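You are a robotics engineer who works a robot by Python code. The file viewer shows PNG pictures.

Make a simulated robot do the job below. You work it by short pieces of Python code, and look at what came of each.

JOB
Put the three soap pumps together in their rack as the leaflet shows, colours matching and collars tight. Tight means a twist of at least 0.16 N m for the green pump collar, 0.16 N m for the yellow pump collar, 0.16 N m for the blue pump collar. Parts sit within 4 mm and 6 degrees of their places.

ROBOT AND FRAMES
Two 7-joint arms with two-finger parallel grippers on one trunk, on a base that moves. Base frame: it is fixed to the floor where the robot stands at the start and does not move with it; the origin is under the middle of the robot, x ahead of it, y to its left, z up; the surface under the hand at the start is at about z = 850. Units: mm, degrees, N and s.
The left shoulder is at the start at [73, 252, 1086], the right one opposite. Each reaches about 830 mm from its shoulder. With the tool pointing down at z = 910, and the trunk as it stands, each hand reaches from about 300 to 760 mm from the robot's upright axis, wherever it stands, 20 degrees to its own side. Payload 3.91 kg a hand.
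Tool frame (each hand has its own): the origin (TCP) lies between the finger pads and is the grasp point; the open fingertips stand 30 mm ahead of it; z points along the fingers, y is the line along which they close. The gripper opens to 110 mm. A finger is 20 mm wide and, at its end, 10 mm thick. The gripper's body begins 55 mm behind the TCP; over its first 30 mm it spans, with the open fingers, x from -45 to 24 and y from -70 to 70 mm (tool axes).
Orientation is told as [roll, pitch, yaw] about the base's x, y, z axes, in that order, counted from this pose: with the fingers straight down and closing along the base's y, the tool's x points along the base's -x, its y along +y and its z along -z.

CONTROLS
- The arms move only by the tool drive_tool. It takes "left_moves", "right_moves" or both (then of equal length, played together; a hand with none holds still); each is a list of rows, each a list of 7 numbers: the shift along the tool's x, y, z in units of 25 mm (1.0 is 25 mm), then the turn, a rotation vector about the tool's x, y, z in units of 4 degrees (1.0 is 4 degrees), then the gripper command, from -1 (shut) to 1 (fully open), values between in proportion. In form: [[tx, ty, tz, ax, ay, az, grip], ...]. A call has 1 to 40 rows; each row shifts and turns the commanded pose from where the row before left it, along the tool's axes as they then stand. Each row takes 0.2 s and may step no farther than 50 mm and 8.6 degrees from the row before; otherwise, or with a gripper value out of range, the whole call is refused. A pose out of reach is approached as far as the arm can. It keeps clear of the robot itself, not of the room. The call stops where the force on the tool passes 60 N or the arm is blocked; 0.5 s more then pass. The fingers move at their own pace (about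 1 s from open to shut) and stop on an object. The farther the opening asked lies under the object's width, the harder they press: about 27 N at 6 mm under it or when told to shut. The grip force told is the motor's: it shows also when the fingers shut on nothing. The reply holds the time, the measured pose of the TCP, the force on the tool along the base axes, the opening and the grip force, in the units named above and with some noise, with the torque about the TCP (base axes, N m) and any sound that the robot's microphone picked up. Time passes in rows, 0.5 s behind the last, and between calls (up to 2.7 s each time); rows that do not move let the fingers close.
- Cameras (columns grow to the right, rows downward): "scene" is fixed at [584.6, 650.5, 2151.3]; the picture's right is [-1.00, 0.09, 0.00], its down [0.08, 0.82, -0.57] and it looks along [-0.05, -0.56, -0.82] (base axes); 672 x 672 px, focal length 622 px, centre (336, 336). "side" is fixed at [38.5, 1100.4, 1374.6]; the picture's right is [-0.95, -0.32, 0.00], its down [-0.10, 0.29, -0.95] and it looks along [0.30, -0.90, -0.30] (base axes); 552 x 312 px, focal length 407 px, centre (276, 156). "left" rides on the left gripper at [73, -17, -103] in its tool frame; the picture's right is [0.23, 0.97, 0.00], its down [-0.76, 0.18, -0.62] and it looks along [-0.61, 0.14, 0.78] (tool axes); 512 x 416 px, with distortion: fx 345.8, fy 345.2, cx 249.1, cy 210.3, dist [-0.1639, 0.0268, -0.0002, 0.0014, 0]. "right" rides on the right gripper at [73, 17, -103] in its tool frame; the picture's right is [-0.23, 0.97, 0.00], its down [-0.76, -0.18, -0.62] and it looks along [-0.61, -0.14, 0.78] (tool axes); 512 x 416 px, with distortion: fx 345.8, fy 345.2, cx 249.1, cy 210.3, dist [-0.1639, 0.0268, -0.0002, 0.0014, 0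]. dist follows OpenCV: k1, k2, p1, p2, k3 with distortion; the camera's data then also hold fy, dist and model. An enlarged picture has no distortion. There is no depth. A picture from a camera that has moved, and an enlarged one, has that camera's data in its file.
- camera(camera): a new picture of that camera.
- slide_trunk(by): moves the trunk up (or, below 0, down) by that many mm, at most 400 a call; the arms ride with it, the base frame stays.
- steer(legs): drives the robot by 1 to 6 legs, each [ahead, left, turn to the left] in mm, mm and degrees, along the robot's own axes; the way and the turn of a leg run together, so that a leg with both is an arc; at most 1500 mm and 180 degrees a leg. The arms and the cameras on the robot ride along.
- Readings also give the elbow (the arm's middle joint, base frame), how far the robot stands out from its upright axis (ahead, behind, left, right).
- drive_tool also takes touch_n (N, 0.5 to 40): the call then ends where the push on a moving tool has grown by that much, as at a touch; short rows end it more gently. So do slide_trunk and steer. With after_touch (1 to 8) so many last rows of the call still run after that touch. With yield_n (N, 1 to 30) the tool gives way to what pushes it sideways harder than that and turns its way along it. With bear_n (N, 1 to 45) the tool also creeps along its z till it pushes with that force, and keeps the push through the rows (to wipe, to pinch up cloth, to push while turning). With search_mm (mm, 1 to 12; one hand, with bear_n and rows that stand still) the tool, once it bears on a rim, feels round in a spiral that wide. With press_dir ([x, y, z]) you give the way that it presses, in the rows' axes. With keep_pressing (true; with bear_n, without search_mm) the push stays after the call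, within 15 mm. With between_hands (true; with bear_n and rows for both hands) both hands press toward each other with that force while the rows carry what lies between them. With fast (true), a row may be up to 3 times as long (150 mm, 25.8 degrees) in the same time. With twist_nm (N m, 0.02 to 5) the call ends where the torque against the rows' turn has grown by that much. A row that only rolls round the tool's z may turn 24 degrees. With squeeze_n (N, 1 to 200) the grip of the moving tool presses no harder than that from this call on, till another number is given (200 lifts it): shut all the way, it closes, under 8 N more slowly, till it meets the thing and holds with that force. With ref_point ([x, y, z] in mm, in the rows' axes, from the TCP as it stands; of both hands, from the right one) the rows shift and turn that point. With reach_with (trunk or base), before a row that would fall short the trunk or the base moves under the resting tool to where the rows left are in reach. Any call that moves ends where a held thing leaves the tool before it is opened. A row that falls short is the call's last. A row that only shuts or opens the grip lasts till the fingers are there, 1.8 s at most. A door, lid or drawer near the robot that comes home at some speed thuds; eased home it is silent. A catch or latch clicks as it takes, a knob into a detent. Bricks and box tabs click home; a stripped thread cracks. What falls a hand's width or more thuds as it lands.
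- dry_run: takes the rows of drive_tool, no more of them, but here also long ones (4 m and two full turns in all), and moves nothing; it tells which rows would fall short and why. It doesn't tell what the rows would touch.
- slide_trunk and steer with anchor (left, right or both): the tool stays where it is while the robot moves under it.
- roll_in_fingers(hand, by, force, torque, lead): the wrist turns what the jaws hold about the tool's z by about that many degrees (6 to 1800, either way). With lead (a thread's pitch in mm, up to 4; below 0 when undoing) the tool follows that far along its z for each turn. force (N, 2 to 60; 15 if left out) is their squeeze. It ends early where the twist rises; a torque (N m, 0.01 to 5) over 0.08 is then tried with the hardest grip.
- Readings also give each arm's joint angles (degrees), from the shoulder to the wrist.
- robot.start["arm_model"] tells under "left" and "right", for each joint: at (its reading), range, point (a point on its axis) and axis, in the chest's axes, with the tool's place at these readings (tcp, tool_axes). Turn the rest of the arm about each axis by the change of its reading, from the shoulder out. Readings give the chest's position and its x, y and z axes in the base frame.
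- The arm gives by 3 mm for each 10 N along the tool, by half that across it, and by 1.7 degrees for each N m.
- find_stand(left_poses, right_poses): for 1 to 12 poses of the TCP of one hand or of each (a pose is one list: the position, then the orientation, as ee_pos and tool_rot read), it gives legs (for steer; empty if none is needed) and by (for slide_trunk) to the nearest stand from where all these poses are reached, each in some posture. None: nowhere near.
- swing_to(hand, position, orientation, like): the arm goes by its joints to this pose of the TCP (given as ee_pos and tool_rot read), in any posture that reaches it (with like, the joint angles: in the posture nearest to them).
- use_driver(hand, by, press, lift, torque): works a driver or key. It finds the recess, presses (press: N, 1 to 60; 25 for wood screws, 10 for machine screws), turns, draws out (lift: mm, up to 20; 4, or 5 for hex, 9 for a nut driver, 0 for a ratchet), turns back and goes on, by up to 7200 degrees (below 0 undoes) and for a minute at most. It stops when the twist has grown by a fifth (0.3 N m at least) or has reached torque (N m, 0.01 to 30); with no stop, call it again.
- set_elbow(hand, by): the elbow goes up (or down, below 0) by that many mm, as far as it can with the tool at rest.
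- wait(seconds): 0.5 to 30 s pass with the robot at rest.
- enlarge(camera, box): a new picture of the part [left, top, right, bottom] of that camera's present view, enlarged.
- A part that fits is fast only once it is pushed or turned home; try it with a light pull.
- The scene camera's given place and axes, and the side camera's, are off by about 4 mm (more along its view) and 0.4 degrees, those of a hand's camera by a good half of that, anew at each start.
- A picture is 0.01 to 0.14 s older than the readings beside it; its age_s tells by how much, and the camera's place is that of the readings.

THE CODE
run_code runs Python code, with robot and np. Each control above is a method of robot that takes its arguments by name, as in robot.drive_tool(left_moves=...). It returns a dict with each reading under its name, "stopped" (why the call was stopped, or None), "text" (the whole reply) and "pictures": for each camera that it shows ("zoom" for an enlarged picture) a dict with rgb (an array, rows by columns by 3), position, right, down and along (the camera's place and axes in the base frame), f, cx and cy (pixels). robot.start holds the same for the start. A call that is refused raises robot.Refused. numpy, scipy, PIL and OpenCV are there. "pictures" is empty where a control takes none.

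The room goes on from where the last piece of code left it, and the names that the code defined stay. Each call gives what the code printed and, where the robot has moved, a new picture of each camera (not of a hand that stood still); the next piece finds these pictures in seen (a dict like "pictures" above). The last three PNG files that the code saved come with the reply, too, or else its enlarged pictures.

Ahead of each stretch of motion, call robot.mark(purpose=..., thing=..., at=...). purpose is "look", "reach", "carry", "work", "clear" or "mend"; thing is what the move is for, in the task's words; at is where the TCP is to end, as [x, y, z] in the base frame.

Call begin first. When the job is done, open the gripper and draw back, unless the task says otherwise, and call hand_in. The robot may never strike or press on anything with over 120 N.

Request:
begin()

```text
The code runs in /workdir/runs/start0.
time: 0.0
left_ee_pos: [480.2, 338.5, 1199.2]
left_tool_rot: [0.0, -0.1, 0.1]
left_contact_force: [-0.8, 0.2, -0.6]
left_torque: [-0.01, -0.01, -0.03]
left_width: 110.0
left_grasp_force: 0.0
left_joint angles: [0.9, 135.5, 52.5, 84.4, 128.1, -103.8, 30.7]
left_elbow: [212.8, 470.5, 1297.1]
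right_ee_pos: [495.0, -58.9, 1197.2]
right_tool_rot: [0.0, 0.0, 0.0]
right_contact_force: [-0.6, 0.4, -0.5]
right_torque: [0.0, 0.01, -0.02]
right_width: 110.2
right_grasp_force: 0.0
right_joint angles: [148.8, 13.2, -77.4, 71.9, -67.7, 115.2, -113.2]
right_elbow: [360.7, -304.6, 1247.0]
trunk travel left (down, up): [-350.0, 164.0]
robot x, y, heading: [1.1, -1.2, 0.1]
stands out: [544.0, 306.0, 548.0, 374.0]
chest position: [54.8, -0.7, 1096.7]
chest axes: [[0.8595, 0.0, -0.5112], [0.0, 1.0, 0.0], [0.5112, 0.0, 0.8595]]
at 0 s; pictures: scene, right, left, side
```

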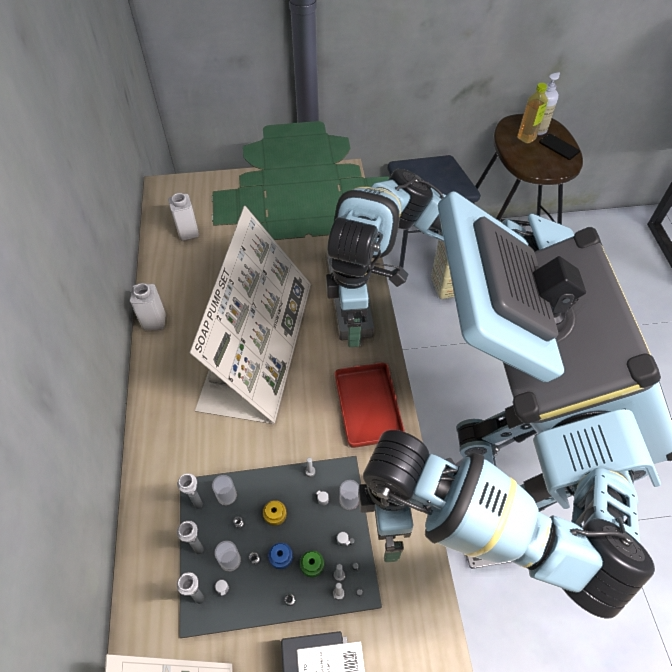

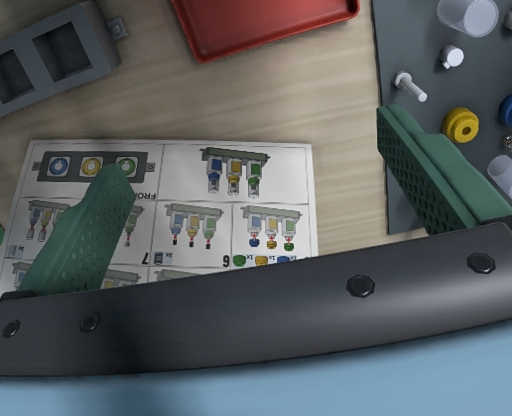

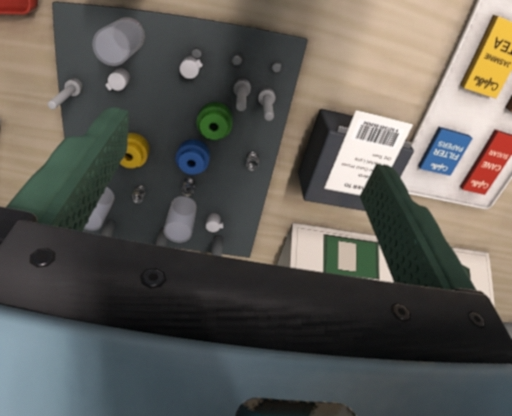

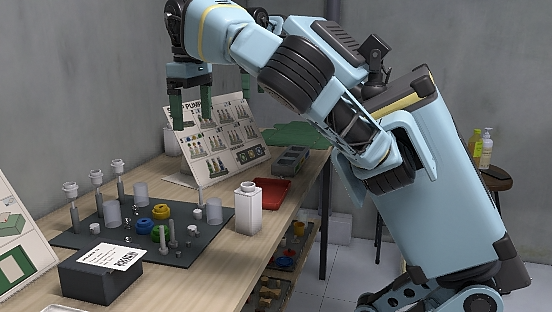

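```python
from PIL import Image
import cv2
print(robot.start.keys())
for k,v in robot.start['pictures'].items():
    print(k,{a:b for a,b in v.items() if a!='rgb'})
def sv(p,name):
    Image.fromarray(p['rgb']).save(name)
r=robot.enlarge(camera='scene',box=[180,200,330,430]); z1=r['pictures']['zoom']; print({a:b for a,b in z1.items() if a!='rgb'}, z1['rgb'].shape)
sv(z1,'a.png')
r=robot.enlarge(camera='side',box=[150,80,280,200]); z2=r['pictures']['zoom']; sv(z2,'b.png')
r=robot.enlarge(camera='right',box=[0,130,330,300]); z3=r['pictures']['zoom']; sv(z3,'c.png')
```

```text
dict_keys(['stopped', 'text', 'time', 'left_ee_pos', 'left_tool_rot', 'left_contact_force', 'left_torque', 'left_width', 'left_grasp_force', 'left_joint angles', 'left_elbow', 'right_ee_pos', 'right_tool_rot', 'right_contact_force', 'right_torque', 'right_width', 'right_grasp_force', 'right_joint angles', 'right_elbow', 'trunk travel left (down, up)', 'robot x, y, heading', 'stands out', 'chest position', 'chest axes', 'pictures', 'arm_model'])
scene {'position': array([ 584.6,  650.5, 2151.3]), 'right': array([-0.9958,  0.0915,  0.    ]), 'down': array([ 0.0755,  0.8211, -0.5657]), 'along': array([-0.0518, -0.5634, -0.8246]), 'f': 621.6, 'cx': 336.0, 'cy': 336.0, 'age_s': 0.107}
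right {'position': array([ 421.1,  -42.8, 1300.7]), 'right': array([0.228 , 0.9737, 0.0015]), 'down': array([ 0.7617, -0.1794,  0.6226]), 'along': array([ 0.6065, -0.1409, -0.7825]), 'f': 345.8, 'cx': 249.1, 'cy': 210.3, 'fy': 345.2, 'dist': array([-0.1639,  0.0268, -0.0002,  0.0014,  0.    ]), 'model': 'radial', 'age_s': 0.055}
left {'position': array([ 406.6,  321.8, 1301.1]), 'right': array([-2.286e-01,  9.735e-01, -4.000e-04]), 'down': array([0.7609, 0.179 , 0.6237]), 'along': array([ 0.6073,  0.1424, -0.7817]), 'f': 345.8, 'cx': 249.1, 'cy': 210.3, 'fy': 345.2, 'dist': array([-0.1639,  0.0268, -0.0002,  0.0014,  0.    ]), 'model': 'radial', 'age_s': 0.033}
side {'position': array([  38.5, 1100.4, 1374.6]), 'right': array([-0.9479, -0.3185,  0.    ]), 'down': array([-0.097 ,  0.2886, -0.9525]), 'along': array([ 0.3034, -0.9029, -0.3045]), 'f': 407.4, 'cx': 276.0, 'cy': 156.0, 'age_s': 0.1}
{'position': array([ 584.6,  650.5, 2151.3]), 'right': array([-0.9958,  0.0915,  0.    ]), 'down': array([ 0.0755,  0.8211, -0.5657]), 'along': array([-0.0518, -0.5634, -0.8246]), 'f': 1816.2, 'cx': 572.7, 'cy': 397.4, 'age_s': 0.107} (672, 672, 3)
at 0 s; pictures: a.png, b.png, c.png
```

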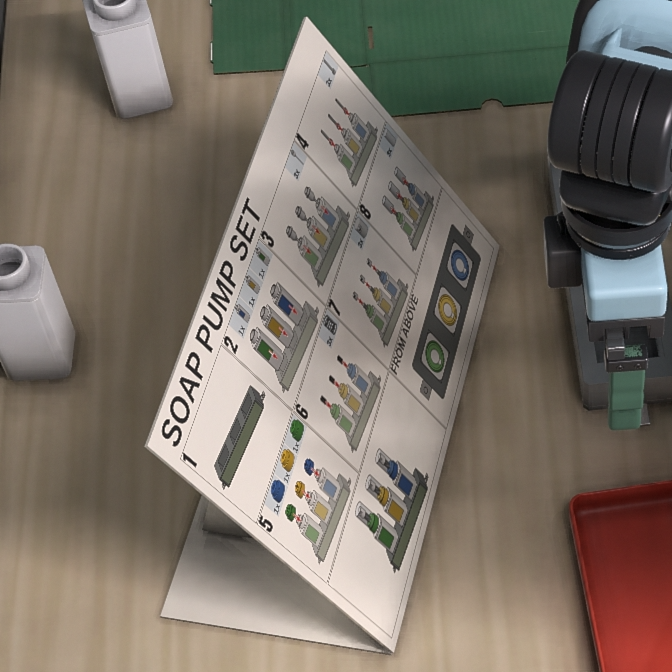

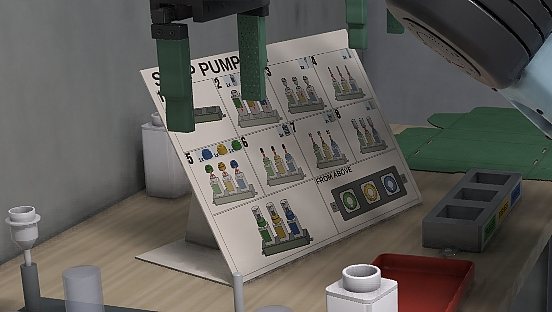

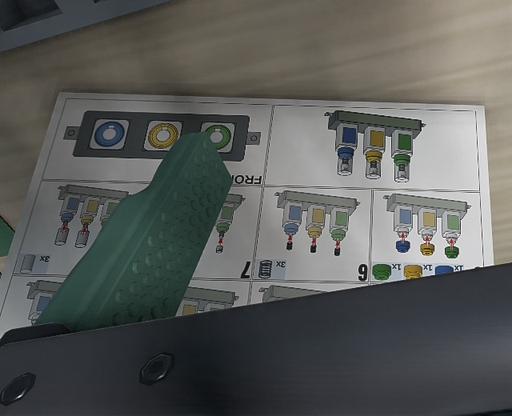

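```python
def proj(p,X):
    X=np.atleast_2d(np.array(X,float))-p['position']
    x=X@p['right'];y=X@p['down'];z=X@p['along']
    u=x/z;v=y/z
    if p.get('dist') is not None:
        k1,k2,p1,p2,k3=p['dist'];r2=u*u+v*v;s=1+k1*r2+k2*r2*r2+k3*r2**3
        u,v=u*s+2*p1*u*v+p2*(r2+2*u*u),v*s+p1*(r2+2*v*v)+2*p2*u*v
    return np.c_[p['cx']+p['f']*u,p['cy']+p.get('fy',p['f'])*v]
def ray(p,uv):
    u=(uv[0]-p['cx'])/p['f'];v=(uv[1]-p['cy'])/p.get('fy',p['f'])
    if p.get('dist') is not None:
        k1,k2,p1,p2,k3=p['dist'];u0,v0=u,v
        for i in range(30):
            r2=u*u+v*v;s=1+k1*r2+k2*r2*r2+k3*r2**3
            u,v=(u0-2*p1*u*v-p2*(r2+2*u*u))/s,(v0-p1*(r2+2*v*v)-2*p2*u*v)/s
    d=p['along']+u*p['right']+v*p['down']
    return d/np.linalg.norm(d)
def onz(p,uv,z):
    d=ray(p,uv);return p['position']+d*(z-p['position'][2])/d[2]
def tri(*obs):
    A=np.zeros((3,3));b=np.zeros(3)
    for p,uv in obs:
        d=ray(p,uv);M=np.eye(3)-np.outer(d,d);A+=M;b+=M@p['position']
    X=np.linalg.solve(A,b)
    return X,[float(np.linalg.norm(np.cross(X-p['position'],ray(p,uv)))) for p,uv in obs]
def zoom(cam,box):
    return robot.enlarge(camera=cam,box=[int(b) for b in box])['pictures']['zoom']
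S=robot.start['pictures']
for a,b in [((146,446),(139,68)),((307,16),(350,29)),((394,653),(245,282)),((500,247),(423,202))]:
    print(tri((z1,a),(z2,b)))
C=[tri((z1,a),(z2,b))[0] for a,b in [((146,446),(139,68)),((307,16),(350,29)),((394,653),(245,282)),((500,247),(423,202))]]
# rectify through z1's homography
W,H=1500,1150
Hm=cv2.getPerspectiveTransform(np.float32([[0,0],[W,0],[0,H],[W,H]]),np.float32([[146,446],[307,16],[394,653],[500,247]]))
g=np.stack(np.meshgrid(np.arange(W),np.arange(H)),-1).reshape(-1,1,2).astype(np.float32)
q=cv2.perspectiveTransform(g,Hm).reshape(-1,2)
d=z1['along']+((q[:,0:1]-z1['cx'])*z1['right']+(q[:,1:2]-z1['cy'])*z1['down'])/z1['f']
P=z1['position']+1000*d
acc=np.zeros((H,W,3));wt=np.zeros((H,W,1))
for l in (186,225):
  for t in (200,260,318):
    for rep in range(3):
      z=zoom('scene',[l,t,l+108,t+108]);uv=proj(z,P).astype(np.float32).reshape(H,W,2)
      m=((uv>3)&(uv<668)).all(-1)[...,None]
      acc+=m*cv2.remap(z['rgb'],uv[...,0],uv[...,1],cv2.INTER_CUBIC);wt+=m
leaf=(acc/np.maximum(wt,1)).astype(np.uint8)
Image.fromarray(leaf).save('a.png')
```

```text
(array([ 811.7228812 ,  -36.52975194, 1123.80946182]), [2.408749167221481, 2.4087491672212082])
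(array([ 698.87491458, -445.54321161, 1118.6561147 ]), [0.14773972883105296, 0.1477397288311987])
(array([663.77067325,  -1.16402391, 864.35895711]), [2.14387211720505, 2.1438721172052344])
(array([ 557.88610262, -399.79143082,  861.46686833]), [4.090265423274512, 4.090265423274171])
at 0 s; pictures: a.png
```

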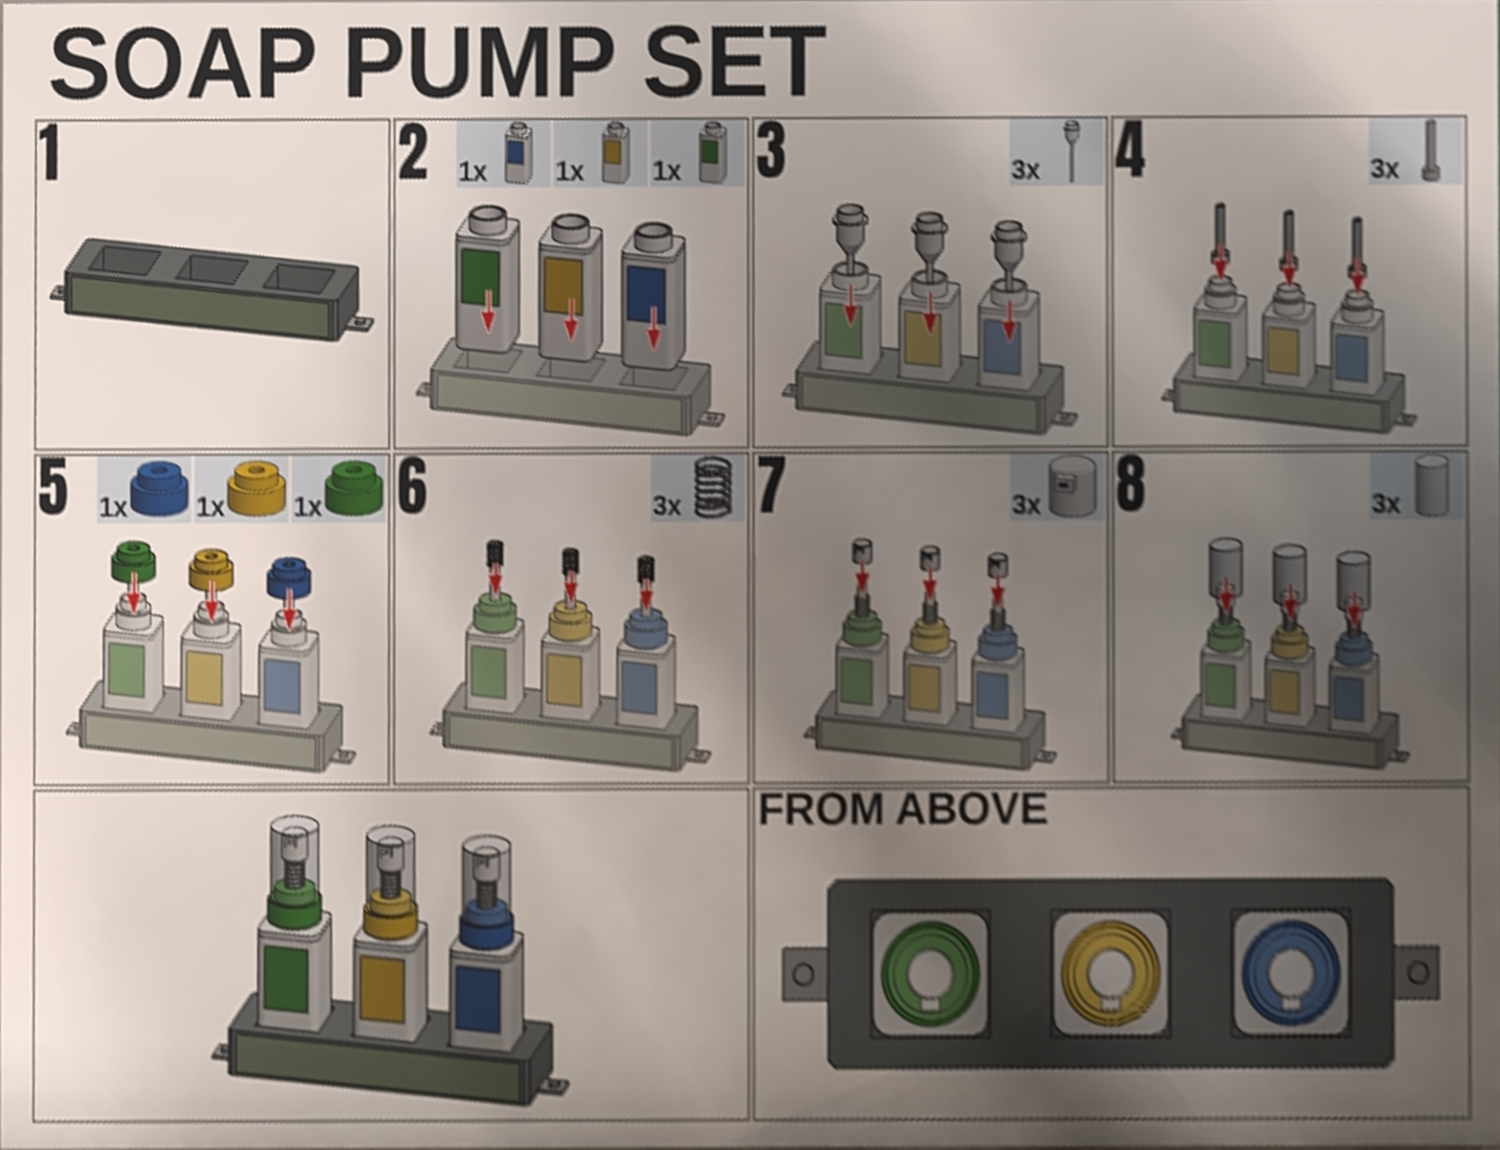

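```python
zs=zoom('scene',[165,430,395,660]);sv(zs,'a.png')
zd=zoom('side',[40,150,270,290]);sv(zd,'b.png')
zl=zoom('left',[40,0,320,260]);sv(zl,'c.png')
```

```text
at 0 s; pictures: a.png, b.png, c.png
```

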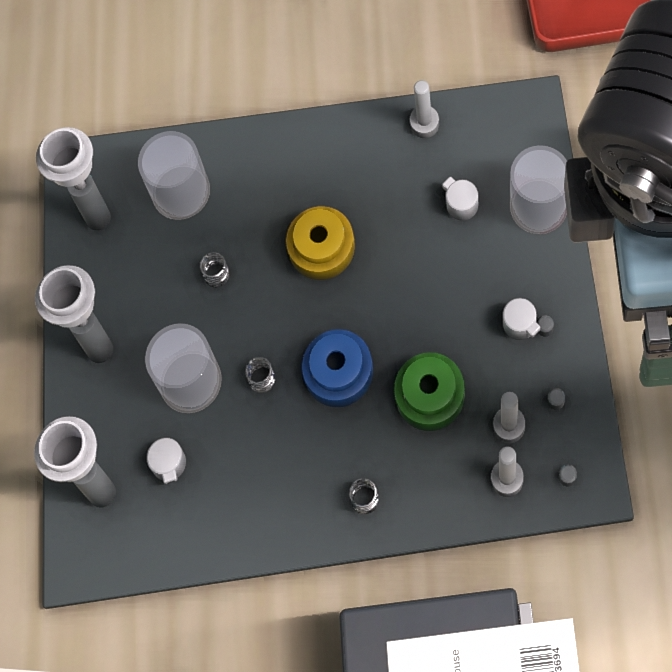

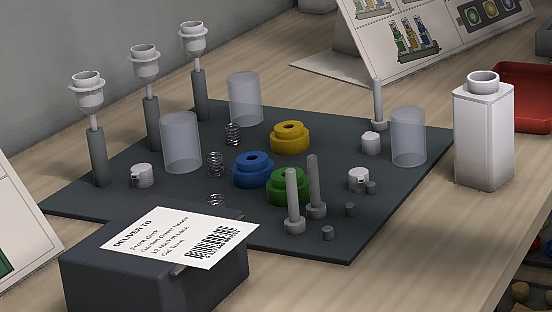

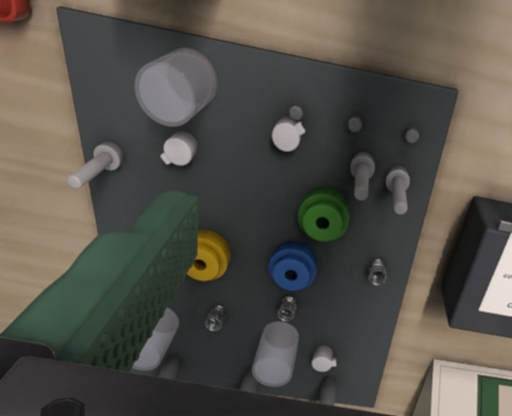

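```python
def mont(ps,name,cols=None,h=None):
    ims=[p['rgb'] if isinstance(p,dict) else p for p in ps]
    cols=cols or len(ims)
    hh=max(i.shape[0] for i in ims);ww=max(i.shape[1] for i in ims)
    rows=(len(ims)+cols-1)//cols
    o=np.zeros((hh*rows,ww*cols,3),np.uint8)
    for k,i in enumerate(ims):
        o[(k//cols)*hh:(k//cols)*hh+i.shape[0],(k%cols)*ww:(k%cols)*ww+i.shape[1]]=i
    Image.fromarray(o).save(name)
zb1=zoom('scene',[130,160,242,272]);zb2=zoom('scene',[95,250,207,362]);mont([zb1,zb2],'a.png')
zr=zoom('side',[240,125,332,197]);zb3=zoom('side',[205,175,297,240]);zb4=zoom('side',[130,110,222,170]);mont([zr,zb3,zb4],'b.png',2)
zrr=zoom('right',[0,0,150,130]);zrs=zoom('scene',[300,250,412,362]);mont([zrr,zrs],'c.png')
```

```text
at 0 s; pictures: a.png, b.png, c.png
```

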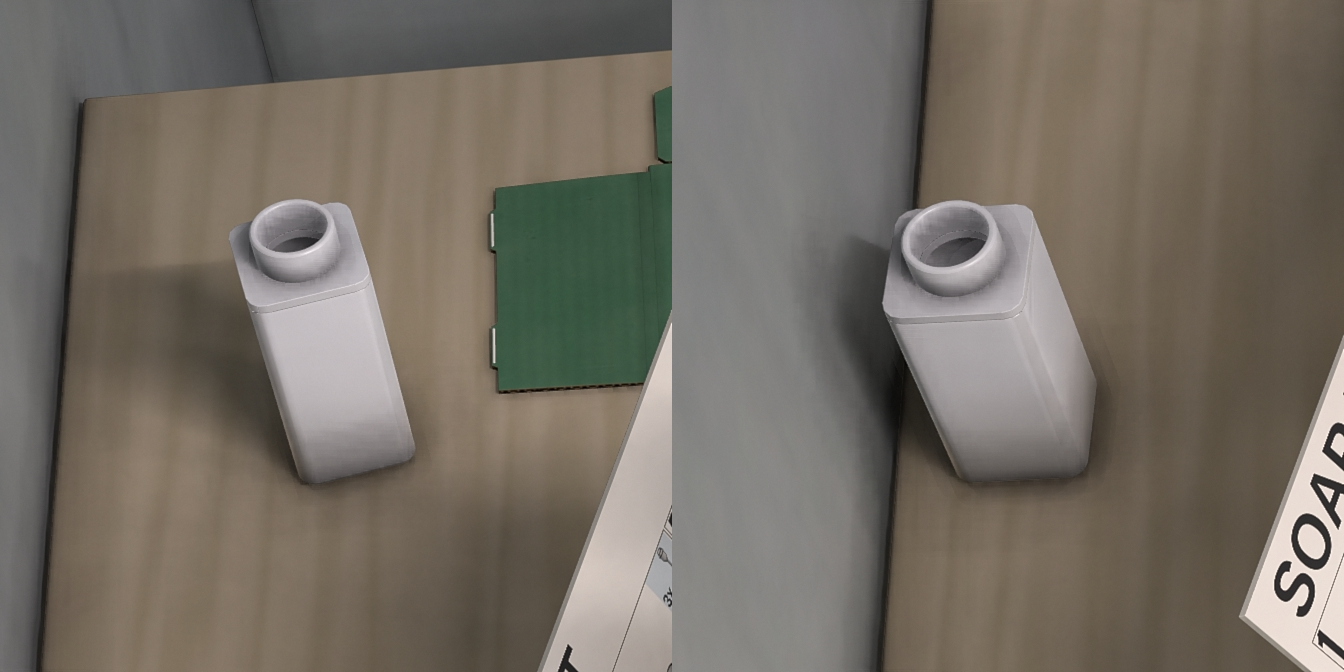

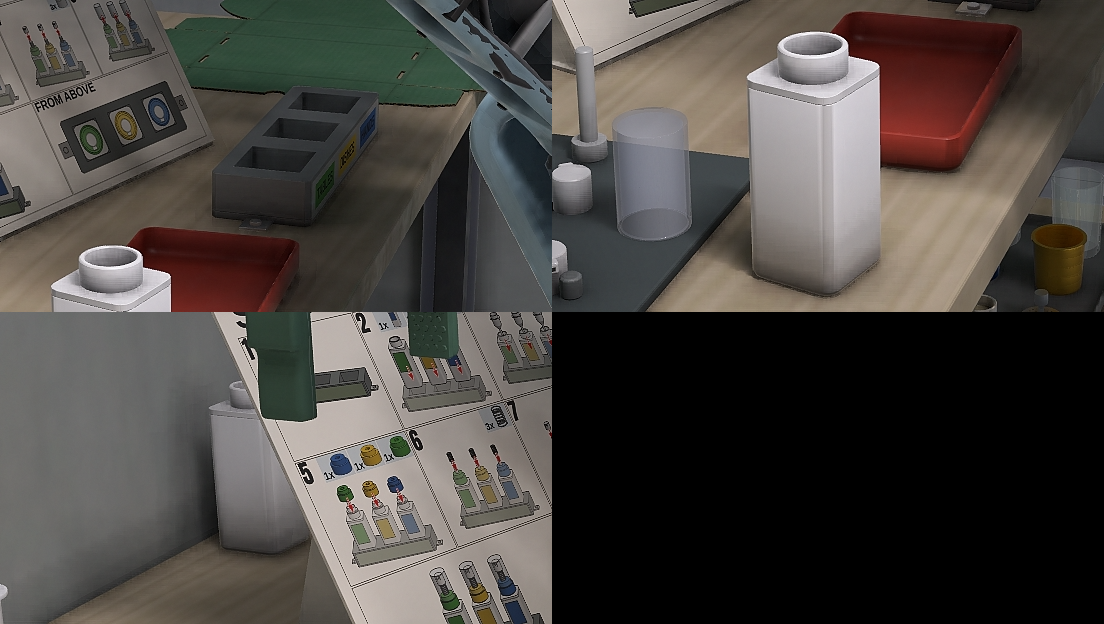

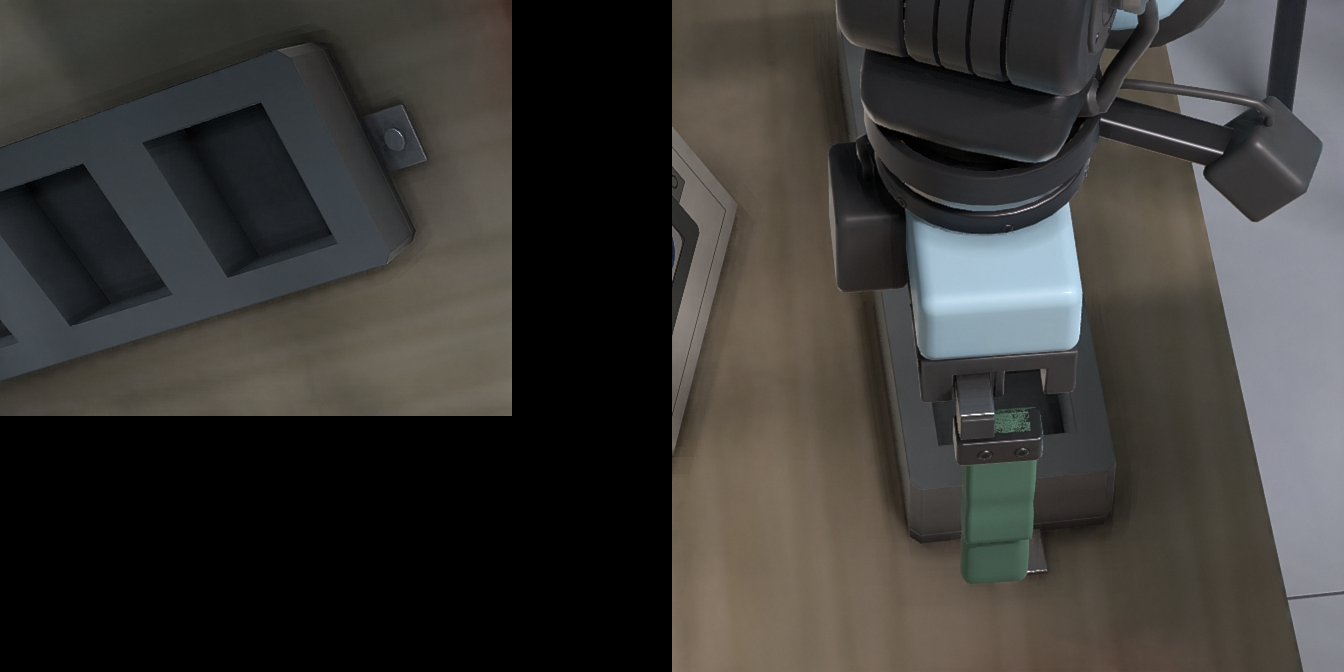

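```python
np.set_printoptions(precision=1,suppress=True,linewidth=160)
print('mat corners')
print(tri((zs,(633,519)),(zd,(349,263)),(zl,(457,90))))
print(tri((zs,(558,76)),(zl,(57,8))))
print(tri((zs,(43,606)),(zd,(38,207))))
print('collar tops')
print('g',tri((zs,(429,384)),(zl,(322,222))))
print('b',tri((zs,(336,360)),(zl,(291,274)),(zd,(252,157))))
print('y',tri((zs,(319,234)),(zl,(200,265)),(zd,(289,127))))
print('stem tops')
print(tri((zs,(422,87)),(zl,(75,181)),(zd,(377,79))))
print(tri((zs,(510,399)),(zl,(361,192)),(zd,(312,156))))
print(tri((zs,(507,454)),(zl,(401,207)),(zd,(291,170))))
print('body tops')
print(tri((zs,(63,148)),(zd,(191,24))))
print(tri((zs,(63,287)),(zd,(143,48))))
print(tri((zs,(64,440)),(zd,(85,74))))
print('caps tops')
print(tri((zs,(539,174)),(zl,(168,93)),(zd,(408,112))))
print(tri((zs,(169,160)),(zd,(243,76))))
print(tri((zs,(179,356)),(zl,(272,368)),(zd,(178,117))))
print('heads')
print(tri((zs,(462,195)),(zl,(177,151)),(zd,(370,135))))
print(tri((zs,(520,314)),(zl,(285,137)),(zd,(358,171))))
print(tri((zs,(164,453)),(zl,(321,360)),(zd,(141,167))))
print('springs')
print(tri((zs,(213,265)),(zl,(212,324)),(zd,(232,125))))
print(tri((zs,(258,370)),(zl,(286,313)),(zd,(214,152))))
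print(tri((zs,(363,492)),(zl,(377,278))))
print('rack')
print(tri((zrr,(262,103)),(zr,(294,173))),tri((zrr,(335,242)),(zr,(234,167))))
print(tri((zrr,(395,139)),(zr,(255,222))))
for uv in [(262,103),(335,242),(228,277),(143,143),(84,164),(172,293),(70,325)]: print(onz(zrr,uv,886))
print('bottles')
for uv in [(305,485),(416,460)]: print(onz(zb1,uv,850))
for uv in [(962-672,484),(1088-672,478),(1098-672,385)]: print(onz(zb2,uv,850))
for uv in [(750-552,273),(830-552,296),(882-552,265)]: print(onz(zb3,uv,850))
print(tri((zb2,(883-672,318)),(zb4,(209,405-312))))
```

```text
mat corners
(array([475.6, 411.4, 858.2]), [2.0093494940295598, 2.5700459649498675, 1.642317699941833])
(array([489.7,  98.5, 865.6]), [1.3706899018403396, 1.3706899018403325])
(array([860.7, 429.4, 861.1]), [0.015250343814090165, 0.015250343814247171])
collar tops
g (array([602.2, 320.3, 888.5]), [0.08106048167043549, 0.08106048167027731])
b (array([664.6, 300.6, 891.7]), [1.1646081738383018, 2.9469087770565006, 3.838319918965917])
y (array([673.5, 213. , 891.1]), [2.0427397339094067, 1.533739200457585, 3.1638356501299127])
stem tops
(array([593.1, 128.5, 934. ]), [2.511075587767221, 2.201130897505826, 3.036994003601137])
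(array([551.1, 347.1, 934. ]), [1.3572970202388395, 2.3013170998269907, 3.5549467738983127])
(array([555.9, 380.5, 933.1]), [1.1075268657462092, 1.8658231338026212, 2.8544840949917916])
body tops
(array([ 833.9,  178.5, 1000.6]), [3.4618234255923612, 3.461823425592277])
(array([829.9, 270.8, 999.3]), [3.2167088176541734, 3.2167088176541463])
(array([ 825. ,  365.3, 1001.4]), [3.694620097435035, 3.6946200974350076])
caps tops
(array([515. , 197.7, 927.5]), [2.1374032236792924, 2.45480901201729, 2.0060220843902403])
(array([774.1, 164. , 929.5]), [2.3813124893402215, 2.3813124893402935])
(array([765.3, 297.5, 924.6]), [0.7682326813849755, 5.394430256894422, 5.69561787512669])
heads
(array([570.5, 192. , 886.4]), [1.7480433017401995, 2.212960501679563, 3.642397932291386])
(array([538. , 279.2, 885.5]), [1.890843719259669, 1.6232809356298836, 3.4257778520369837])
(array([781.2, 348.2, 880.8]), [1.4582766508783467, 5.672175566385402, 6.088038807723192])
springs
(array([748.2, 226.1, 887.4]), [1.1481179939354034, 3.1369438131409737, 4.103150766024945])
(array([716.8, 301.3, 888.8]), [0.6209704894239886, 4.730611513216231, 4.714839258561625])
(array([650.2, 383.8, 884.9]), [0.322379415996352, 0.3223794159963765])
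rack
(array([ 430.6, -247.1,  893.3]), [6.157645215742595, 6.157645215742658]) (array([ 485.7, -248.1,  891.4]), [4.4878632974540364, 4.487863297453932])
(array([ 456.2, -214.7,  857.1]), [4.359348690117031, 4.359348690117122])
[ 424.9 -253.3  886. ]
[ 482.3 -252.3  886. ]
[ 484.9 -310.2  886. ]
[ 426.5 -312.3  886. ]
[ 427.7 -343.   886. ]
[ 485.3 -340.9  886. ]
[ 487.4 -399.8  886. ]
bottles
[ 911.2 -604.9  850. ]
[ 859.4 -616.3  850. ]
[ 991.3 -300.1  850. ]
[ 938.1 -298.3  850. ]
[ 936.9 -347.7  850. ]
[453.6 211.1 850. ]
[401.7 221.  850. ]
[387.2 178.9 850. ]
(array([ 990.4, -289.7,  977.5]), [1.6691094805666222, 1.669109480566479])
at 0 s; pictures: none, as the robot has not moved
```

```python
import json
print(robot.start['arm_model'])
sc=S['scene']
print('table back edge',[onz(zb2,(898-672,480),855),onz(zb2,(932-672,5),855),onz(zb1,(85,100),855),onz(sc,(107,660),855)])
print('table front edge',[onz(sc,(360,160),855),onz(sc,(412,430),855),onz(sc,(468,660),855)])
print('floor things',[onz(sc,u,0) for u in [(447,298),(475,210),(555,245),(470,560),(560,565)]])
print('stool',onz(sc,(430,185),450), onz(sc,(478,200),450),onz(sc,(540,150),650))
sv(zoom('scene',[330,50,672,392]),'a.png');sv(zoom('side',[240,110,552,312]),'b.png');sv(zoom('scene',[380,380,672,672]),'c.png')
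```

```text
{'left': {'at': [0.94, 135.53, 52.52, 84.39, 128.05, -103.85, 30.71], 'range': [[-66.0, 170.0], [-23.0, 147.0], [-147.0, 147.0], [2.0, 144.0], [-164.0, 164.0], [-115.0, 115.0], [-172.0, 172.0]], 'point': [[20.0, 182.0, 0.0], [20.0, 252.0, 0.0], [18.8, 321.9, 71.2], [34.1, 468.2, 254.4], [90.5, 442.1, 336.3], [214.8, 338.7, 468.5], [243.0, 338.7, 421.2]], 'axis': [[0.0, -1.0, 0.0], [0.9999, 0.0, 0.0164], [0.0117, -0.7006, -0.7135], [0.8005, 0.4342, -0.4132], [-0.5952, 0.4951, -0.6329], [-0.4381, -0.8602, -0.2609], [-0.5116, 0.0, 0.8592]], 'slides': [False, False, False, False, False, False, False], 'tcp': [312.0, 338.7, 305.2], 'tool_axes': [[-0.8592, -0.0009, -0.5116], [-0.0008, 1.0, -0.0004], [0.5116, 0.0, -0.8592]]}, 'right': {'at': [148.8, 13.22, -77.37, 71.89, -67.75, 115.16, -113.15], 'range': [[-66.0, 170.0], [-23.0, 147.0], [-147.0, 147.0], [2.0, 144.0], [-164.0, 164.0], [-115.0, 115.0], [-172.0, 172.0]], 'point': [[20.0, -182.0, 0.0], [20.0, -252.0, 0.0], [70.3, -274.8, 83.1], [185.7, -299.6, 286.3], [209.4, -233.2, 361.0], [228.0, -59.4, 475.5], [256.1, -59.4, 428.2]], 'axis': [[0.0, -1.0, 0.0], [0.8554, 0.0, -0.518], [0.5042, -0.2286, 0.8327], [-0.8606, -0.2129, 0.4627], [0.0888, 0.8318, 0.5479], [-0.7901, 0.3938, -0.4698], [0.5112, 0.0003, -0.8594]], 'slides': [False, False, False, False, False, False, False], 'tcp': [325.1, -59.4, 312.2], 'tool_axes': [[-0.8594, 0.0007, -0.5112], [0.0005, 1.0, 0.0007], [0.5112, 0.0003, -0.8594]]}}
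table back edge [array([1016.9, -301. ,  855. ]), array([1026.2, -572.7,  855. ]), array([1035.1, -879.5,  855. ]), array([995. , 454.7, 855. ])]
table front edge [array([ 366.8, -895.4,  855. ]), array([353.7,  40.8, 855. ]), array([325.3, 516.2, 855. ])]
floor things [array([ -53.3, -975.9,    0. ]), array([ -293.5, -1499.1,     0. ]), array([ -615.2, -1238.6,     0. ]), array([ 84.1, 132.2,   0. ]), array([-212.7,  175.8,    0. ])]
stool [   38.1 -1203.9   450. ] [ -133.5 -1102.5   450. ] [ -334.5 -1134.3   650. ]
at 0 s; pictures: a.png, b.png, c.png
```

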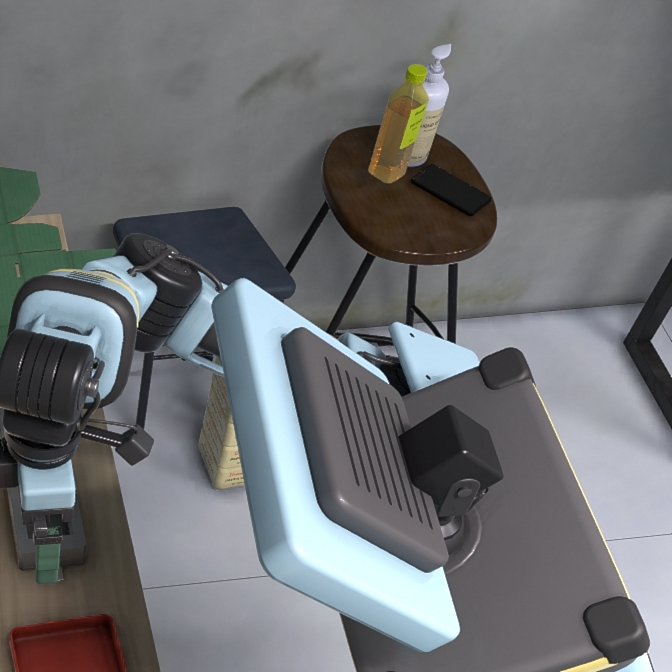

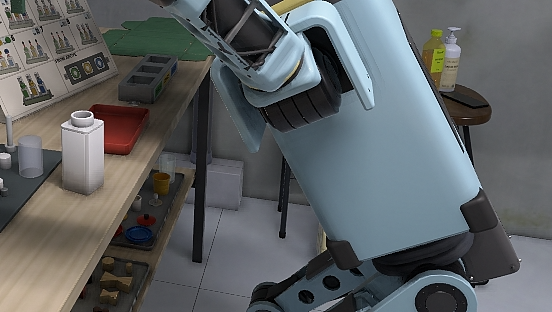

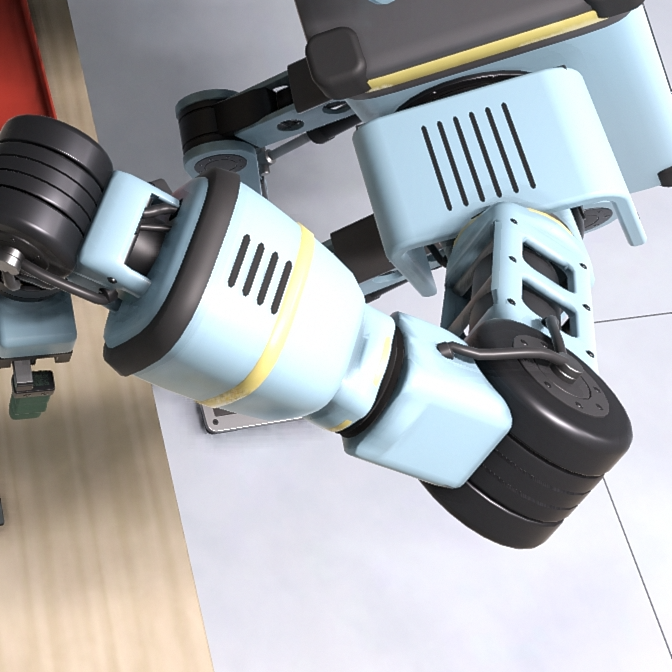

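```python
from scipy.spatial.transform import Rotation as Rot
from scipy.optimize import least_squares
AM=robot.start['arm_model']
R0=np.diag([-1.,1,-1])
def Rof(rpy): return Rot.from_euler('xyz',rpy,degrees=True).as_matrix()@R0
def rpyof(R): return Rot.from_matrix(R@R0.T).as_euler('xyz',degrees=True)
def rodr(a,t):
    K=np.array([[0,-a[2],a[1]],[a[2],0,-a[0]],[-a[1],a[0],0]]);return np.eye(3)+np.sin(t)*K+(1-np.cos(t))*K@K
for h in AM:
    AM[h]['ax']=np.array([np.array(a)/np.linalg.norm(a) for a in AM[h]['axis']]);AM[h]['pt']=np.array(AM[h]['point'])
def fk(h,q,cp,cR,full=False):
    m=AM[h];R=np.eye(3);t=np.zeros(3);pts=[];axs=[]
    for i in range(7):
        pts.append(cp+cR@(R@m['pt'][i]+t));axs.append(cR@R@m['ax'][i])
        Ri=rodr(m['ax'][i],np.radians(q[i]-m['at'][i]));ti=m['pt'][i]-Ri@m['pt'][i]
        t=R@ti+t;R=R@Ri
    p=cp+cR@(R@np.array(m['tcp'])+t);Rt=cR@R@np.array(m['tool_axes']).T
    return (p,Rt,np.array(pts),np.array(axs)) if full else (p,Rt)
st=robot.start
cp0=np.array(st['chest position']);cR0=np.array(st['chest axes']).T
for h in ('left','right'):
    p,R,pts,_=fk(h,st[h+'_joint angles'],cp0,cR0,True);print(p,rpyof(R),pts)
print('knee',tri((sc,(468,432)),(S['side'],(262,297))))
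for nm,kw in [('B2',dict(right_poses=[[965,-325,980,0,0,0]])),('B2 tilt',dict(right_poses=[[965,-325,980,0,-30,0]])),('B1',dict(right_poses=[[885,-640,980,0,0,0]])),('body',dict(left_poses=[[830,365,1010,0,0,0],[830,178,1010,0,0,0]])),('body+rack',dict(left_poses=[[830,365,1010,0,0,0],[456,-281,1100,0,0,0]])),('all',dict(left_poses=[[780,348,900,0,0,0],[456,-459,1100,0,0,0]]))]:
    try:
        r=robot.find_stand(**kw);print(nm,r['text'])
    except Exception as e: print(nm,e)
```

```text
[ 479.1  338.  1199.1] [-0.1  0.   0. ] [[  72.   181.3 1086.5]
 [  72.   251.3 1086.5]
 [ 107.4  321.2 1148.2]
 [ 214.3  467.6 1297.7]
 [ 304.6  441.6 1339.2]
 [ 479.2  338.3 1389.1]
 [ 479.2  338.2 1334.1]]
[ 493.6  -60.1 1198.7] [-0.   0.1  0. ] [[  72.  -182.7 1086.5]
 [  72.  -252.7 1086.5]
 [ 157.7 -275.5 1132.2]
 [ 360.8 -300.2 1247.8]
 [ 419.3 -233.7 1299.9]
 [ 493.8  -59.9 1388.7]
 [ 493.7  -59.9 1333.6]]
knee (array([295.1, 106.9, 711.7]), [139.74870291195464, 139.74870291195455])
B2 legs: [[225.0, -75.0, 0.0], [0.0, 0.0, 30.0]]
by: 100.0
B2 tilt legs: [[225.0, -75.0, 0.0], [0.0, 0.0, 15.0]]
by: 0.0
B1 legs: [[225.0, -300.0, 0.0], [0.0, 0.0, 30.0]]
by: 100.0
body legs: [[225.0, 0.0, 0.0], [0.0, 0.0, -15.0]]
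by: 0.0
body+rack legs: [[225.0, -75.0, 0.0], [0.0, 0.0, -15.0]]
by: 100.0
all legs: [[150.0, -75.0, 0.0], [0.0, 0.0, -60.0]]
by: 0.0
at 0 s; pictures: scene, side
```

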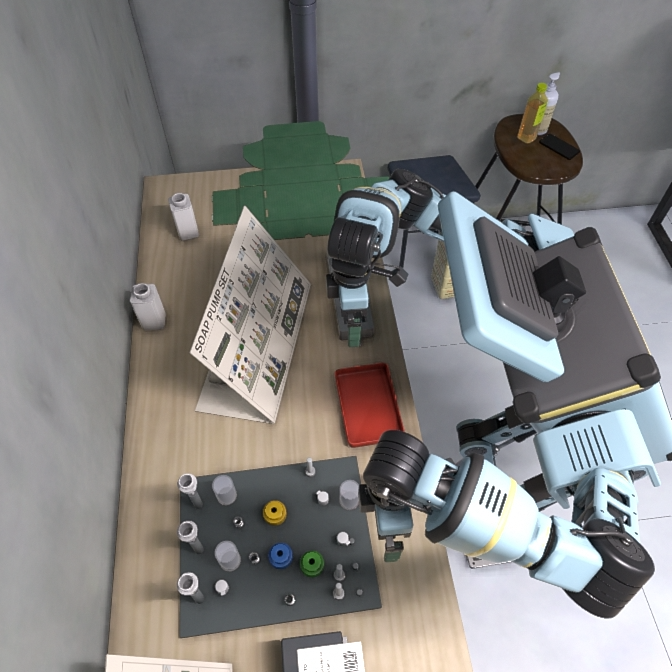

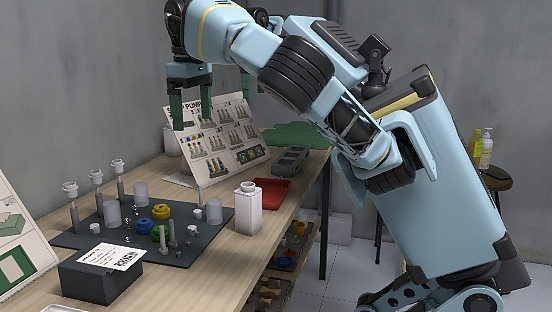

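```python
import time
q1=zoom('scene',[170,455,282,567]);q2=zoom('scene',[170,530,282,642]);q3=zoom('scene',[265,445,377,557]);q4=zoom('scene',[262,520,374,632])
mont([q1,q3,q2,q4],'a.png',2)
s1=zoom('side',[52,152,144,204]);s2=zoom('side',[52,195,144,247]);s3=zoom('side',[125,182,217,234]);s4=zoom('side',[125,212,217,264])
mont([s1,s3,s2,s4],'b.png',2)
l1=zoom('left',[40,10,150,100]);l2=zoom('left',[170,40,290,137]);l3=zoom('left',[120,120,270,240]);
mont([l1,l2,l3],'c.png',2)
for i in range(4):
    r=robot.camera(camera='left');p=r['pictures']['left'];print(list(r.keys()),p['position'],p['along']*1000,r.get('left_ee_pos'))
```

```text
['stopped', 'text', 'taken', 'pictures'] [ 406.6  321.8 1301.1] [ 607.3  142.4 -781.7] None
['stopped', 'text', 'taken', 'pictures'] [ 406.6  321.8 1301.1] [ 607.3  142.4 -781.7] None
['stopped', 'text', 'taken', 'pictures'] [ 406.6  321.8 1301.1] [ 607.3  142.4 -781.7] None
['stopped', 'text', 'taken', 'pictures'] [ 406.6  321.8 1301.1] [ 607.3  142.4 -781.7] None
at 0 s; pictures: a.png, b.png, c.png
```

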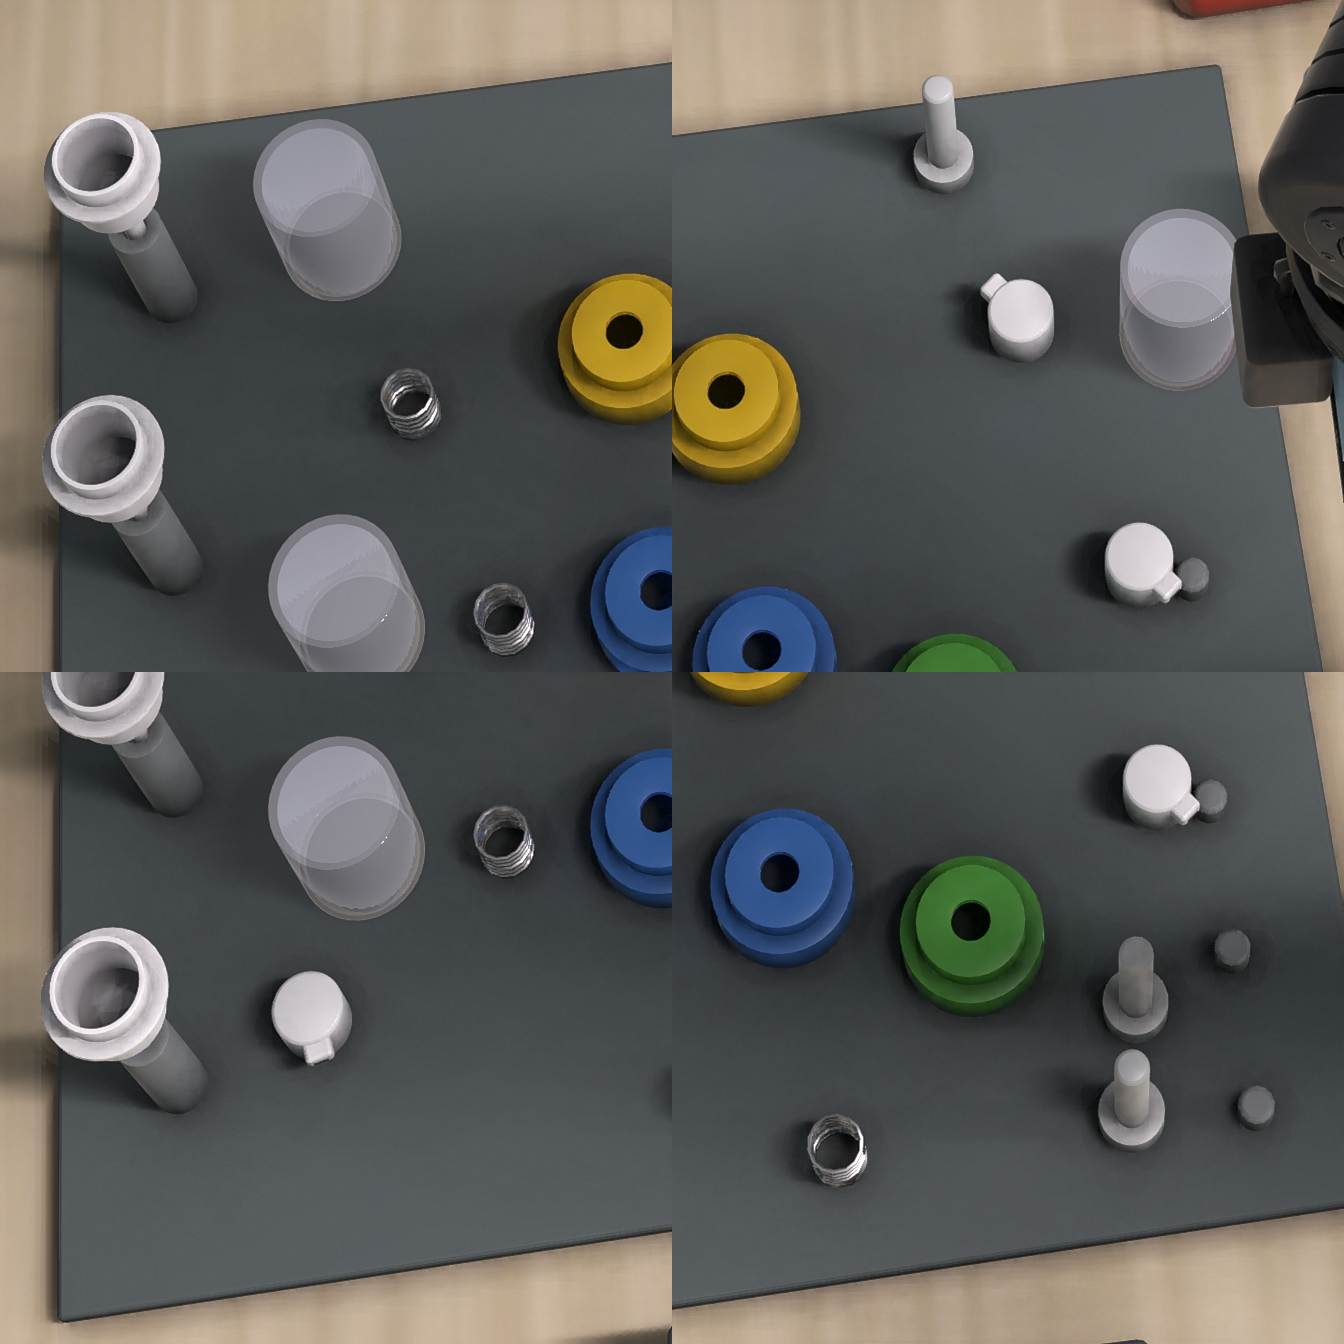

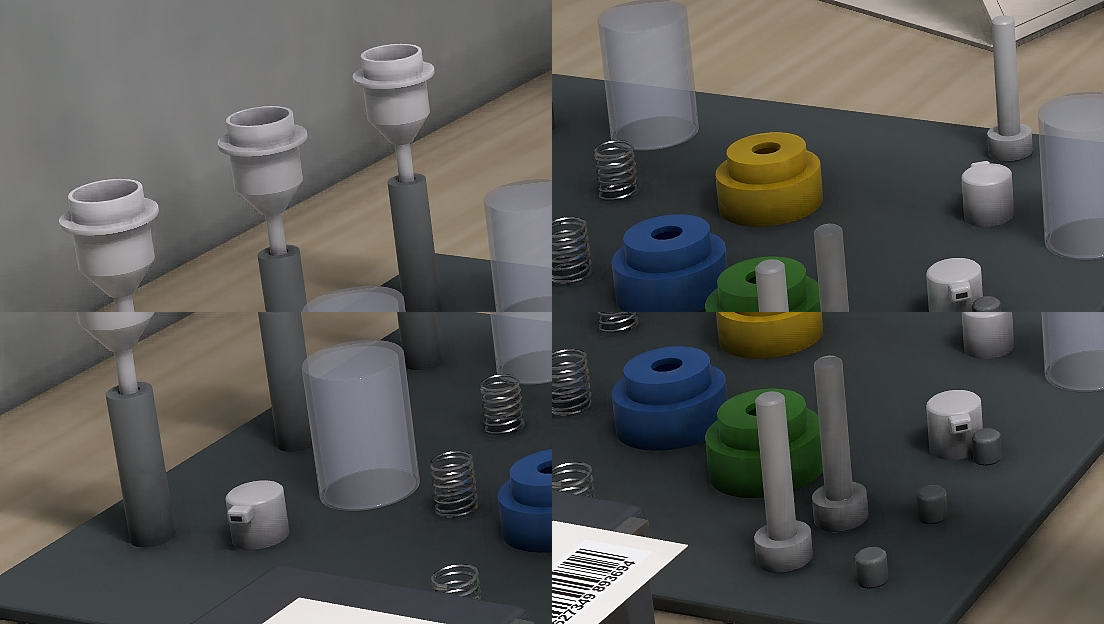

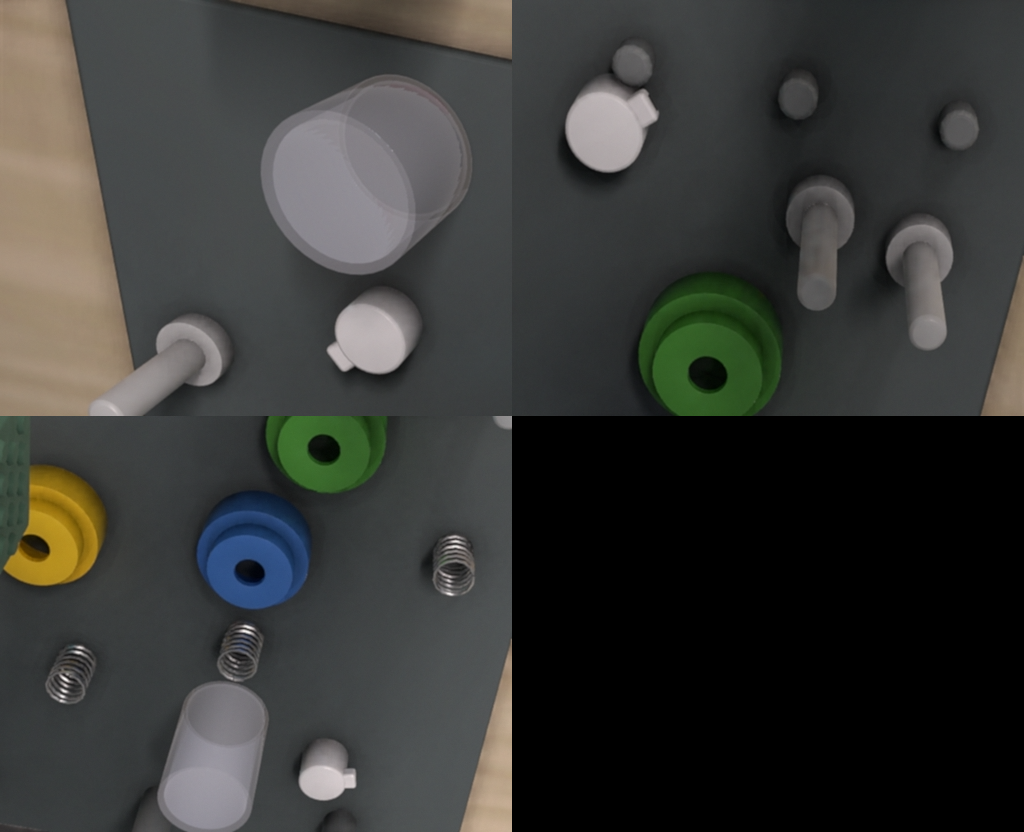

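```python
from scipy.ndimage import map_coordinates, gaussian_filter
def jac(h,q,cp,cR):
    p,R,pts,axs=fk(h,q,cp,cR,True)
    J=np.r_[np.cross(axs,p-pts).T,axs.T*200]*np.pi/180
    return p,R,pts,J
def ik(h,p,R,q0,cp,cR,it=60,center=0.0):
    q=np.array(q0,float);rg=np.array(AM[h]['range'])
    for i in range(it):
        pp,RR,pts,J=jac(h,q,cp,cR)
        e=np.r_[p-pp,200*Rot.from_matrix(R@RR.T).as_rotvec()]
        Ji=J.T@np.linalg.inv(J@J.T+0.05*np.eye(6))
        dq=Ji@e
        if center and i<it-8:
            m=np.minimum(q-rg[:,0],rg[:,1]-q);s=np.sign(rg.mean(1)-q)
            g=s*np.exp(-m/15.)*center;g[3]=0
            dq+=g-Ji@(J@g)
        mx=np.abs(dq).max()
        if mx>15:dq*=15/mx
        q=np.clip(q+dq,rg[:,0],rg[:,1])
        if np.linalg.norm(e)<0.2 and (not center or i>=it-8):break
    pp,RR,pts,J=jac(h,q,cp,cR)
    e=np.r_[p-pp,200*Rot.from_matrix(R@RR.T).as_rotvec()]
    return q,float(np.linalg.norm(e)),pts
def margin(h,q):
    rg=np.array(AM[h]['range']);return np.minimum(q-rg[:,0],rg[:,1]-q).min()
seeds=[[130,40,-70,90,-70,90,-120],[130,40,-70,90,110,-90,50],[0,135,52,84,128,-103,30],[80,60,-40,90,-90,90,-100],[80,60,-40,90,90,-90,60]]
for s in seeds:
    q,e,pts=ik('left',np.array([420,195,1060.]),Rof([0,0,77]),s,cp0,cR0,center=20)
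    print(q,round(e,1),pts[3],round(margin('left',q)))
# bottle 3 top
for uv in [(748-552,76),(826-552,99),(880-552,68)]: print(onz(zb3,uv,978))
zz=zoom('side',[222,178,274,240]);sv(zz,'a.png');zb3b=zz
```

```text
[145.8  46.7 -89.8 116.4 -66.3  98.6 -31.4] 0.0 [ 298.7  472.9 1192.3] 16
[147.6  46.7 -92.  116.5 114.4 -97.4 148.1] 0.0 [ 295.7  472.8 1198.4] 18
[-14.1 136.4  65.6 116.5 122.1 -84.8 141.3] 0.0 [ 263.9  461.1 1262.1] 11
[145.8  46.7 -89.8 116.4 -66.3  98.6 -31.4] 0.0 [ 298.7  472.9 1192.3] 16
[147.6  46.7 -92.  116.5 114.4 -97.4 148.1] 0.0 [ 295.7  472.8 1198.4] 18
[441.4 231.4 978. ]
[391.1 246.6 978. ]
[379.5 199.  978. ]
at 0 s; pictures: a.png
```

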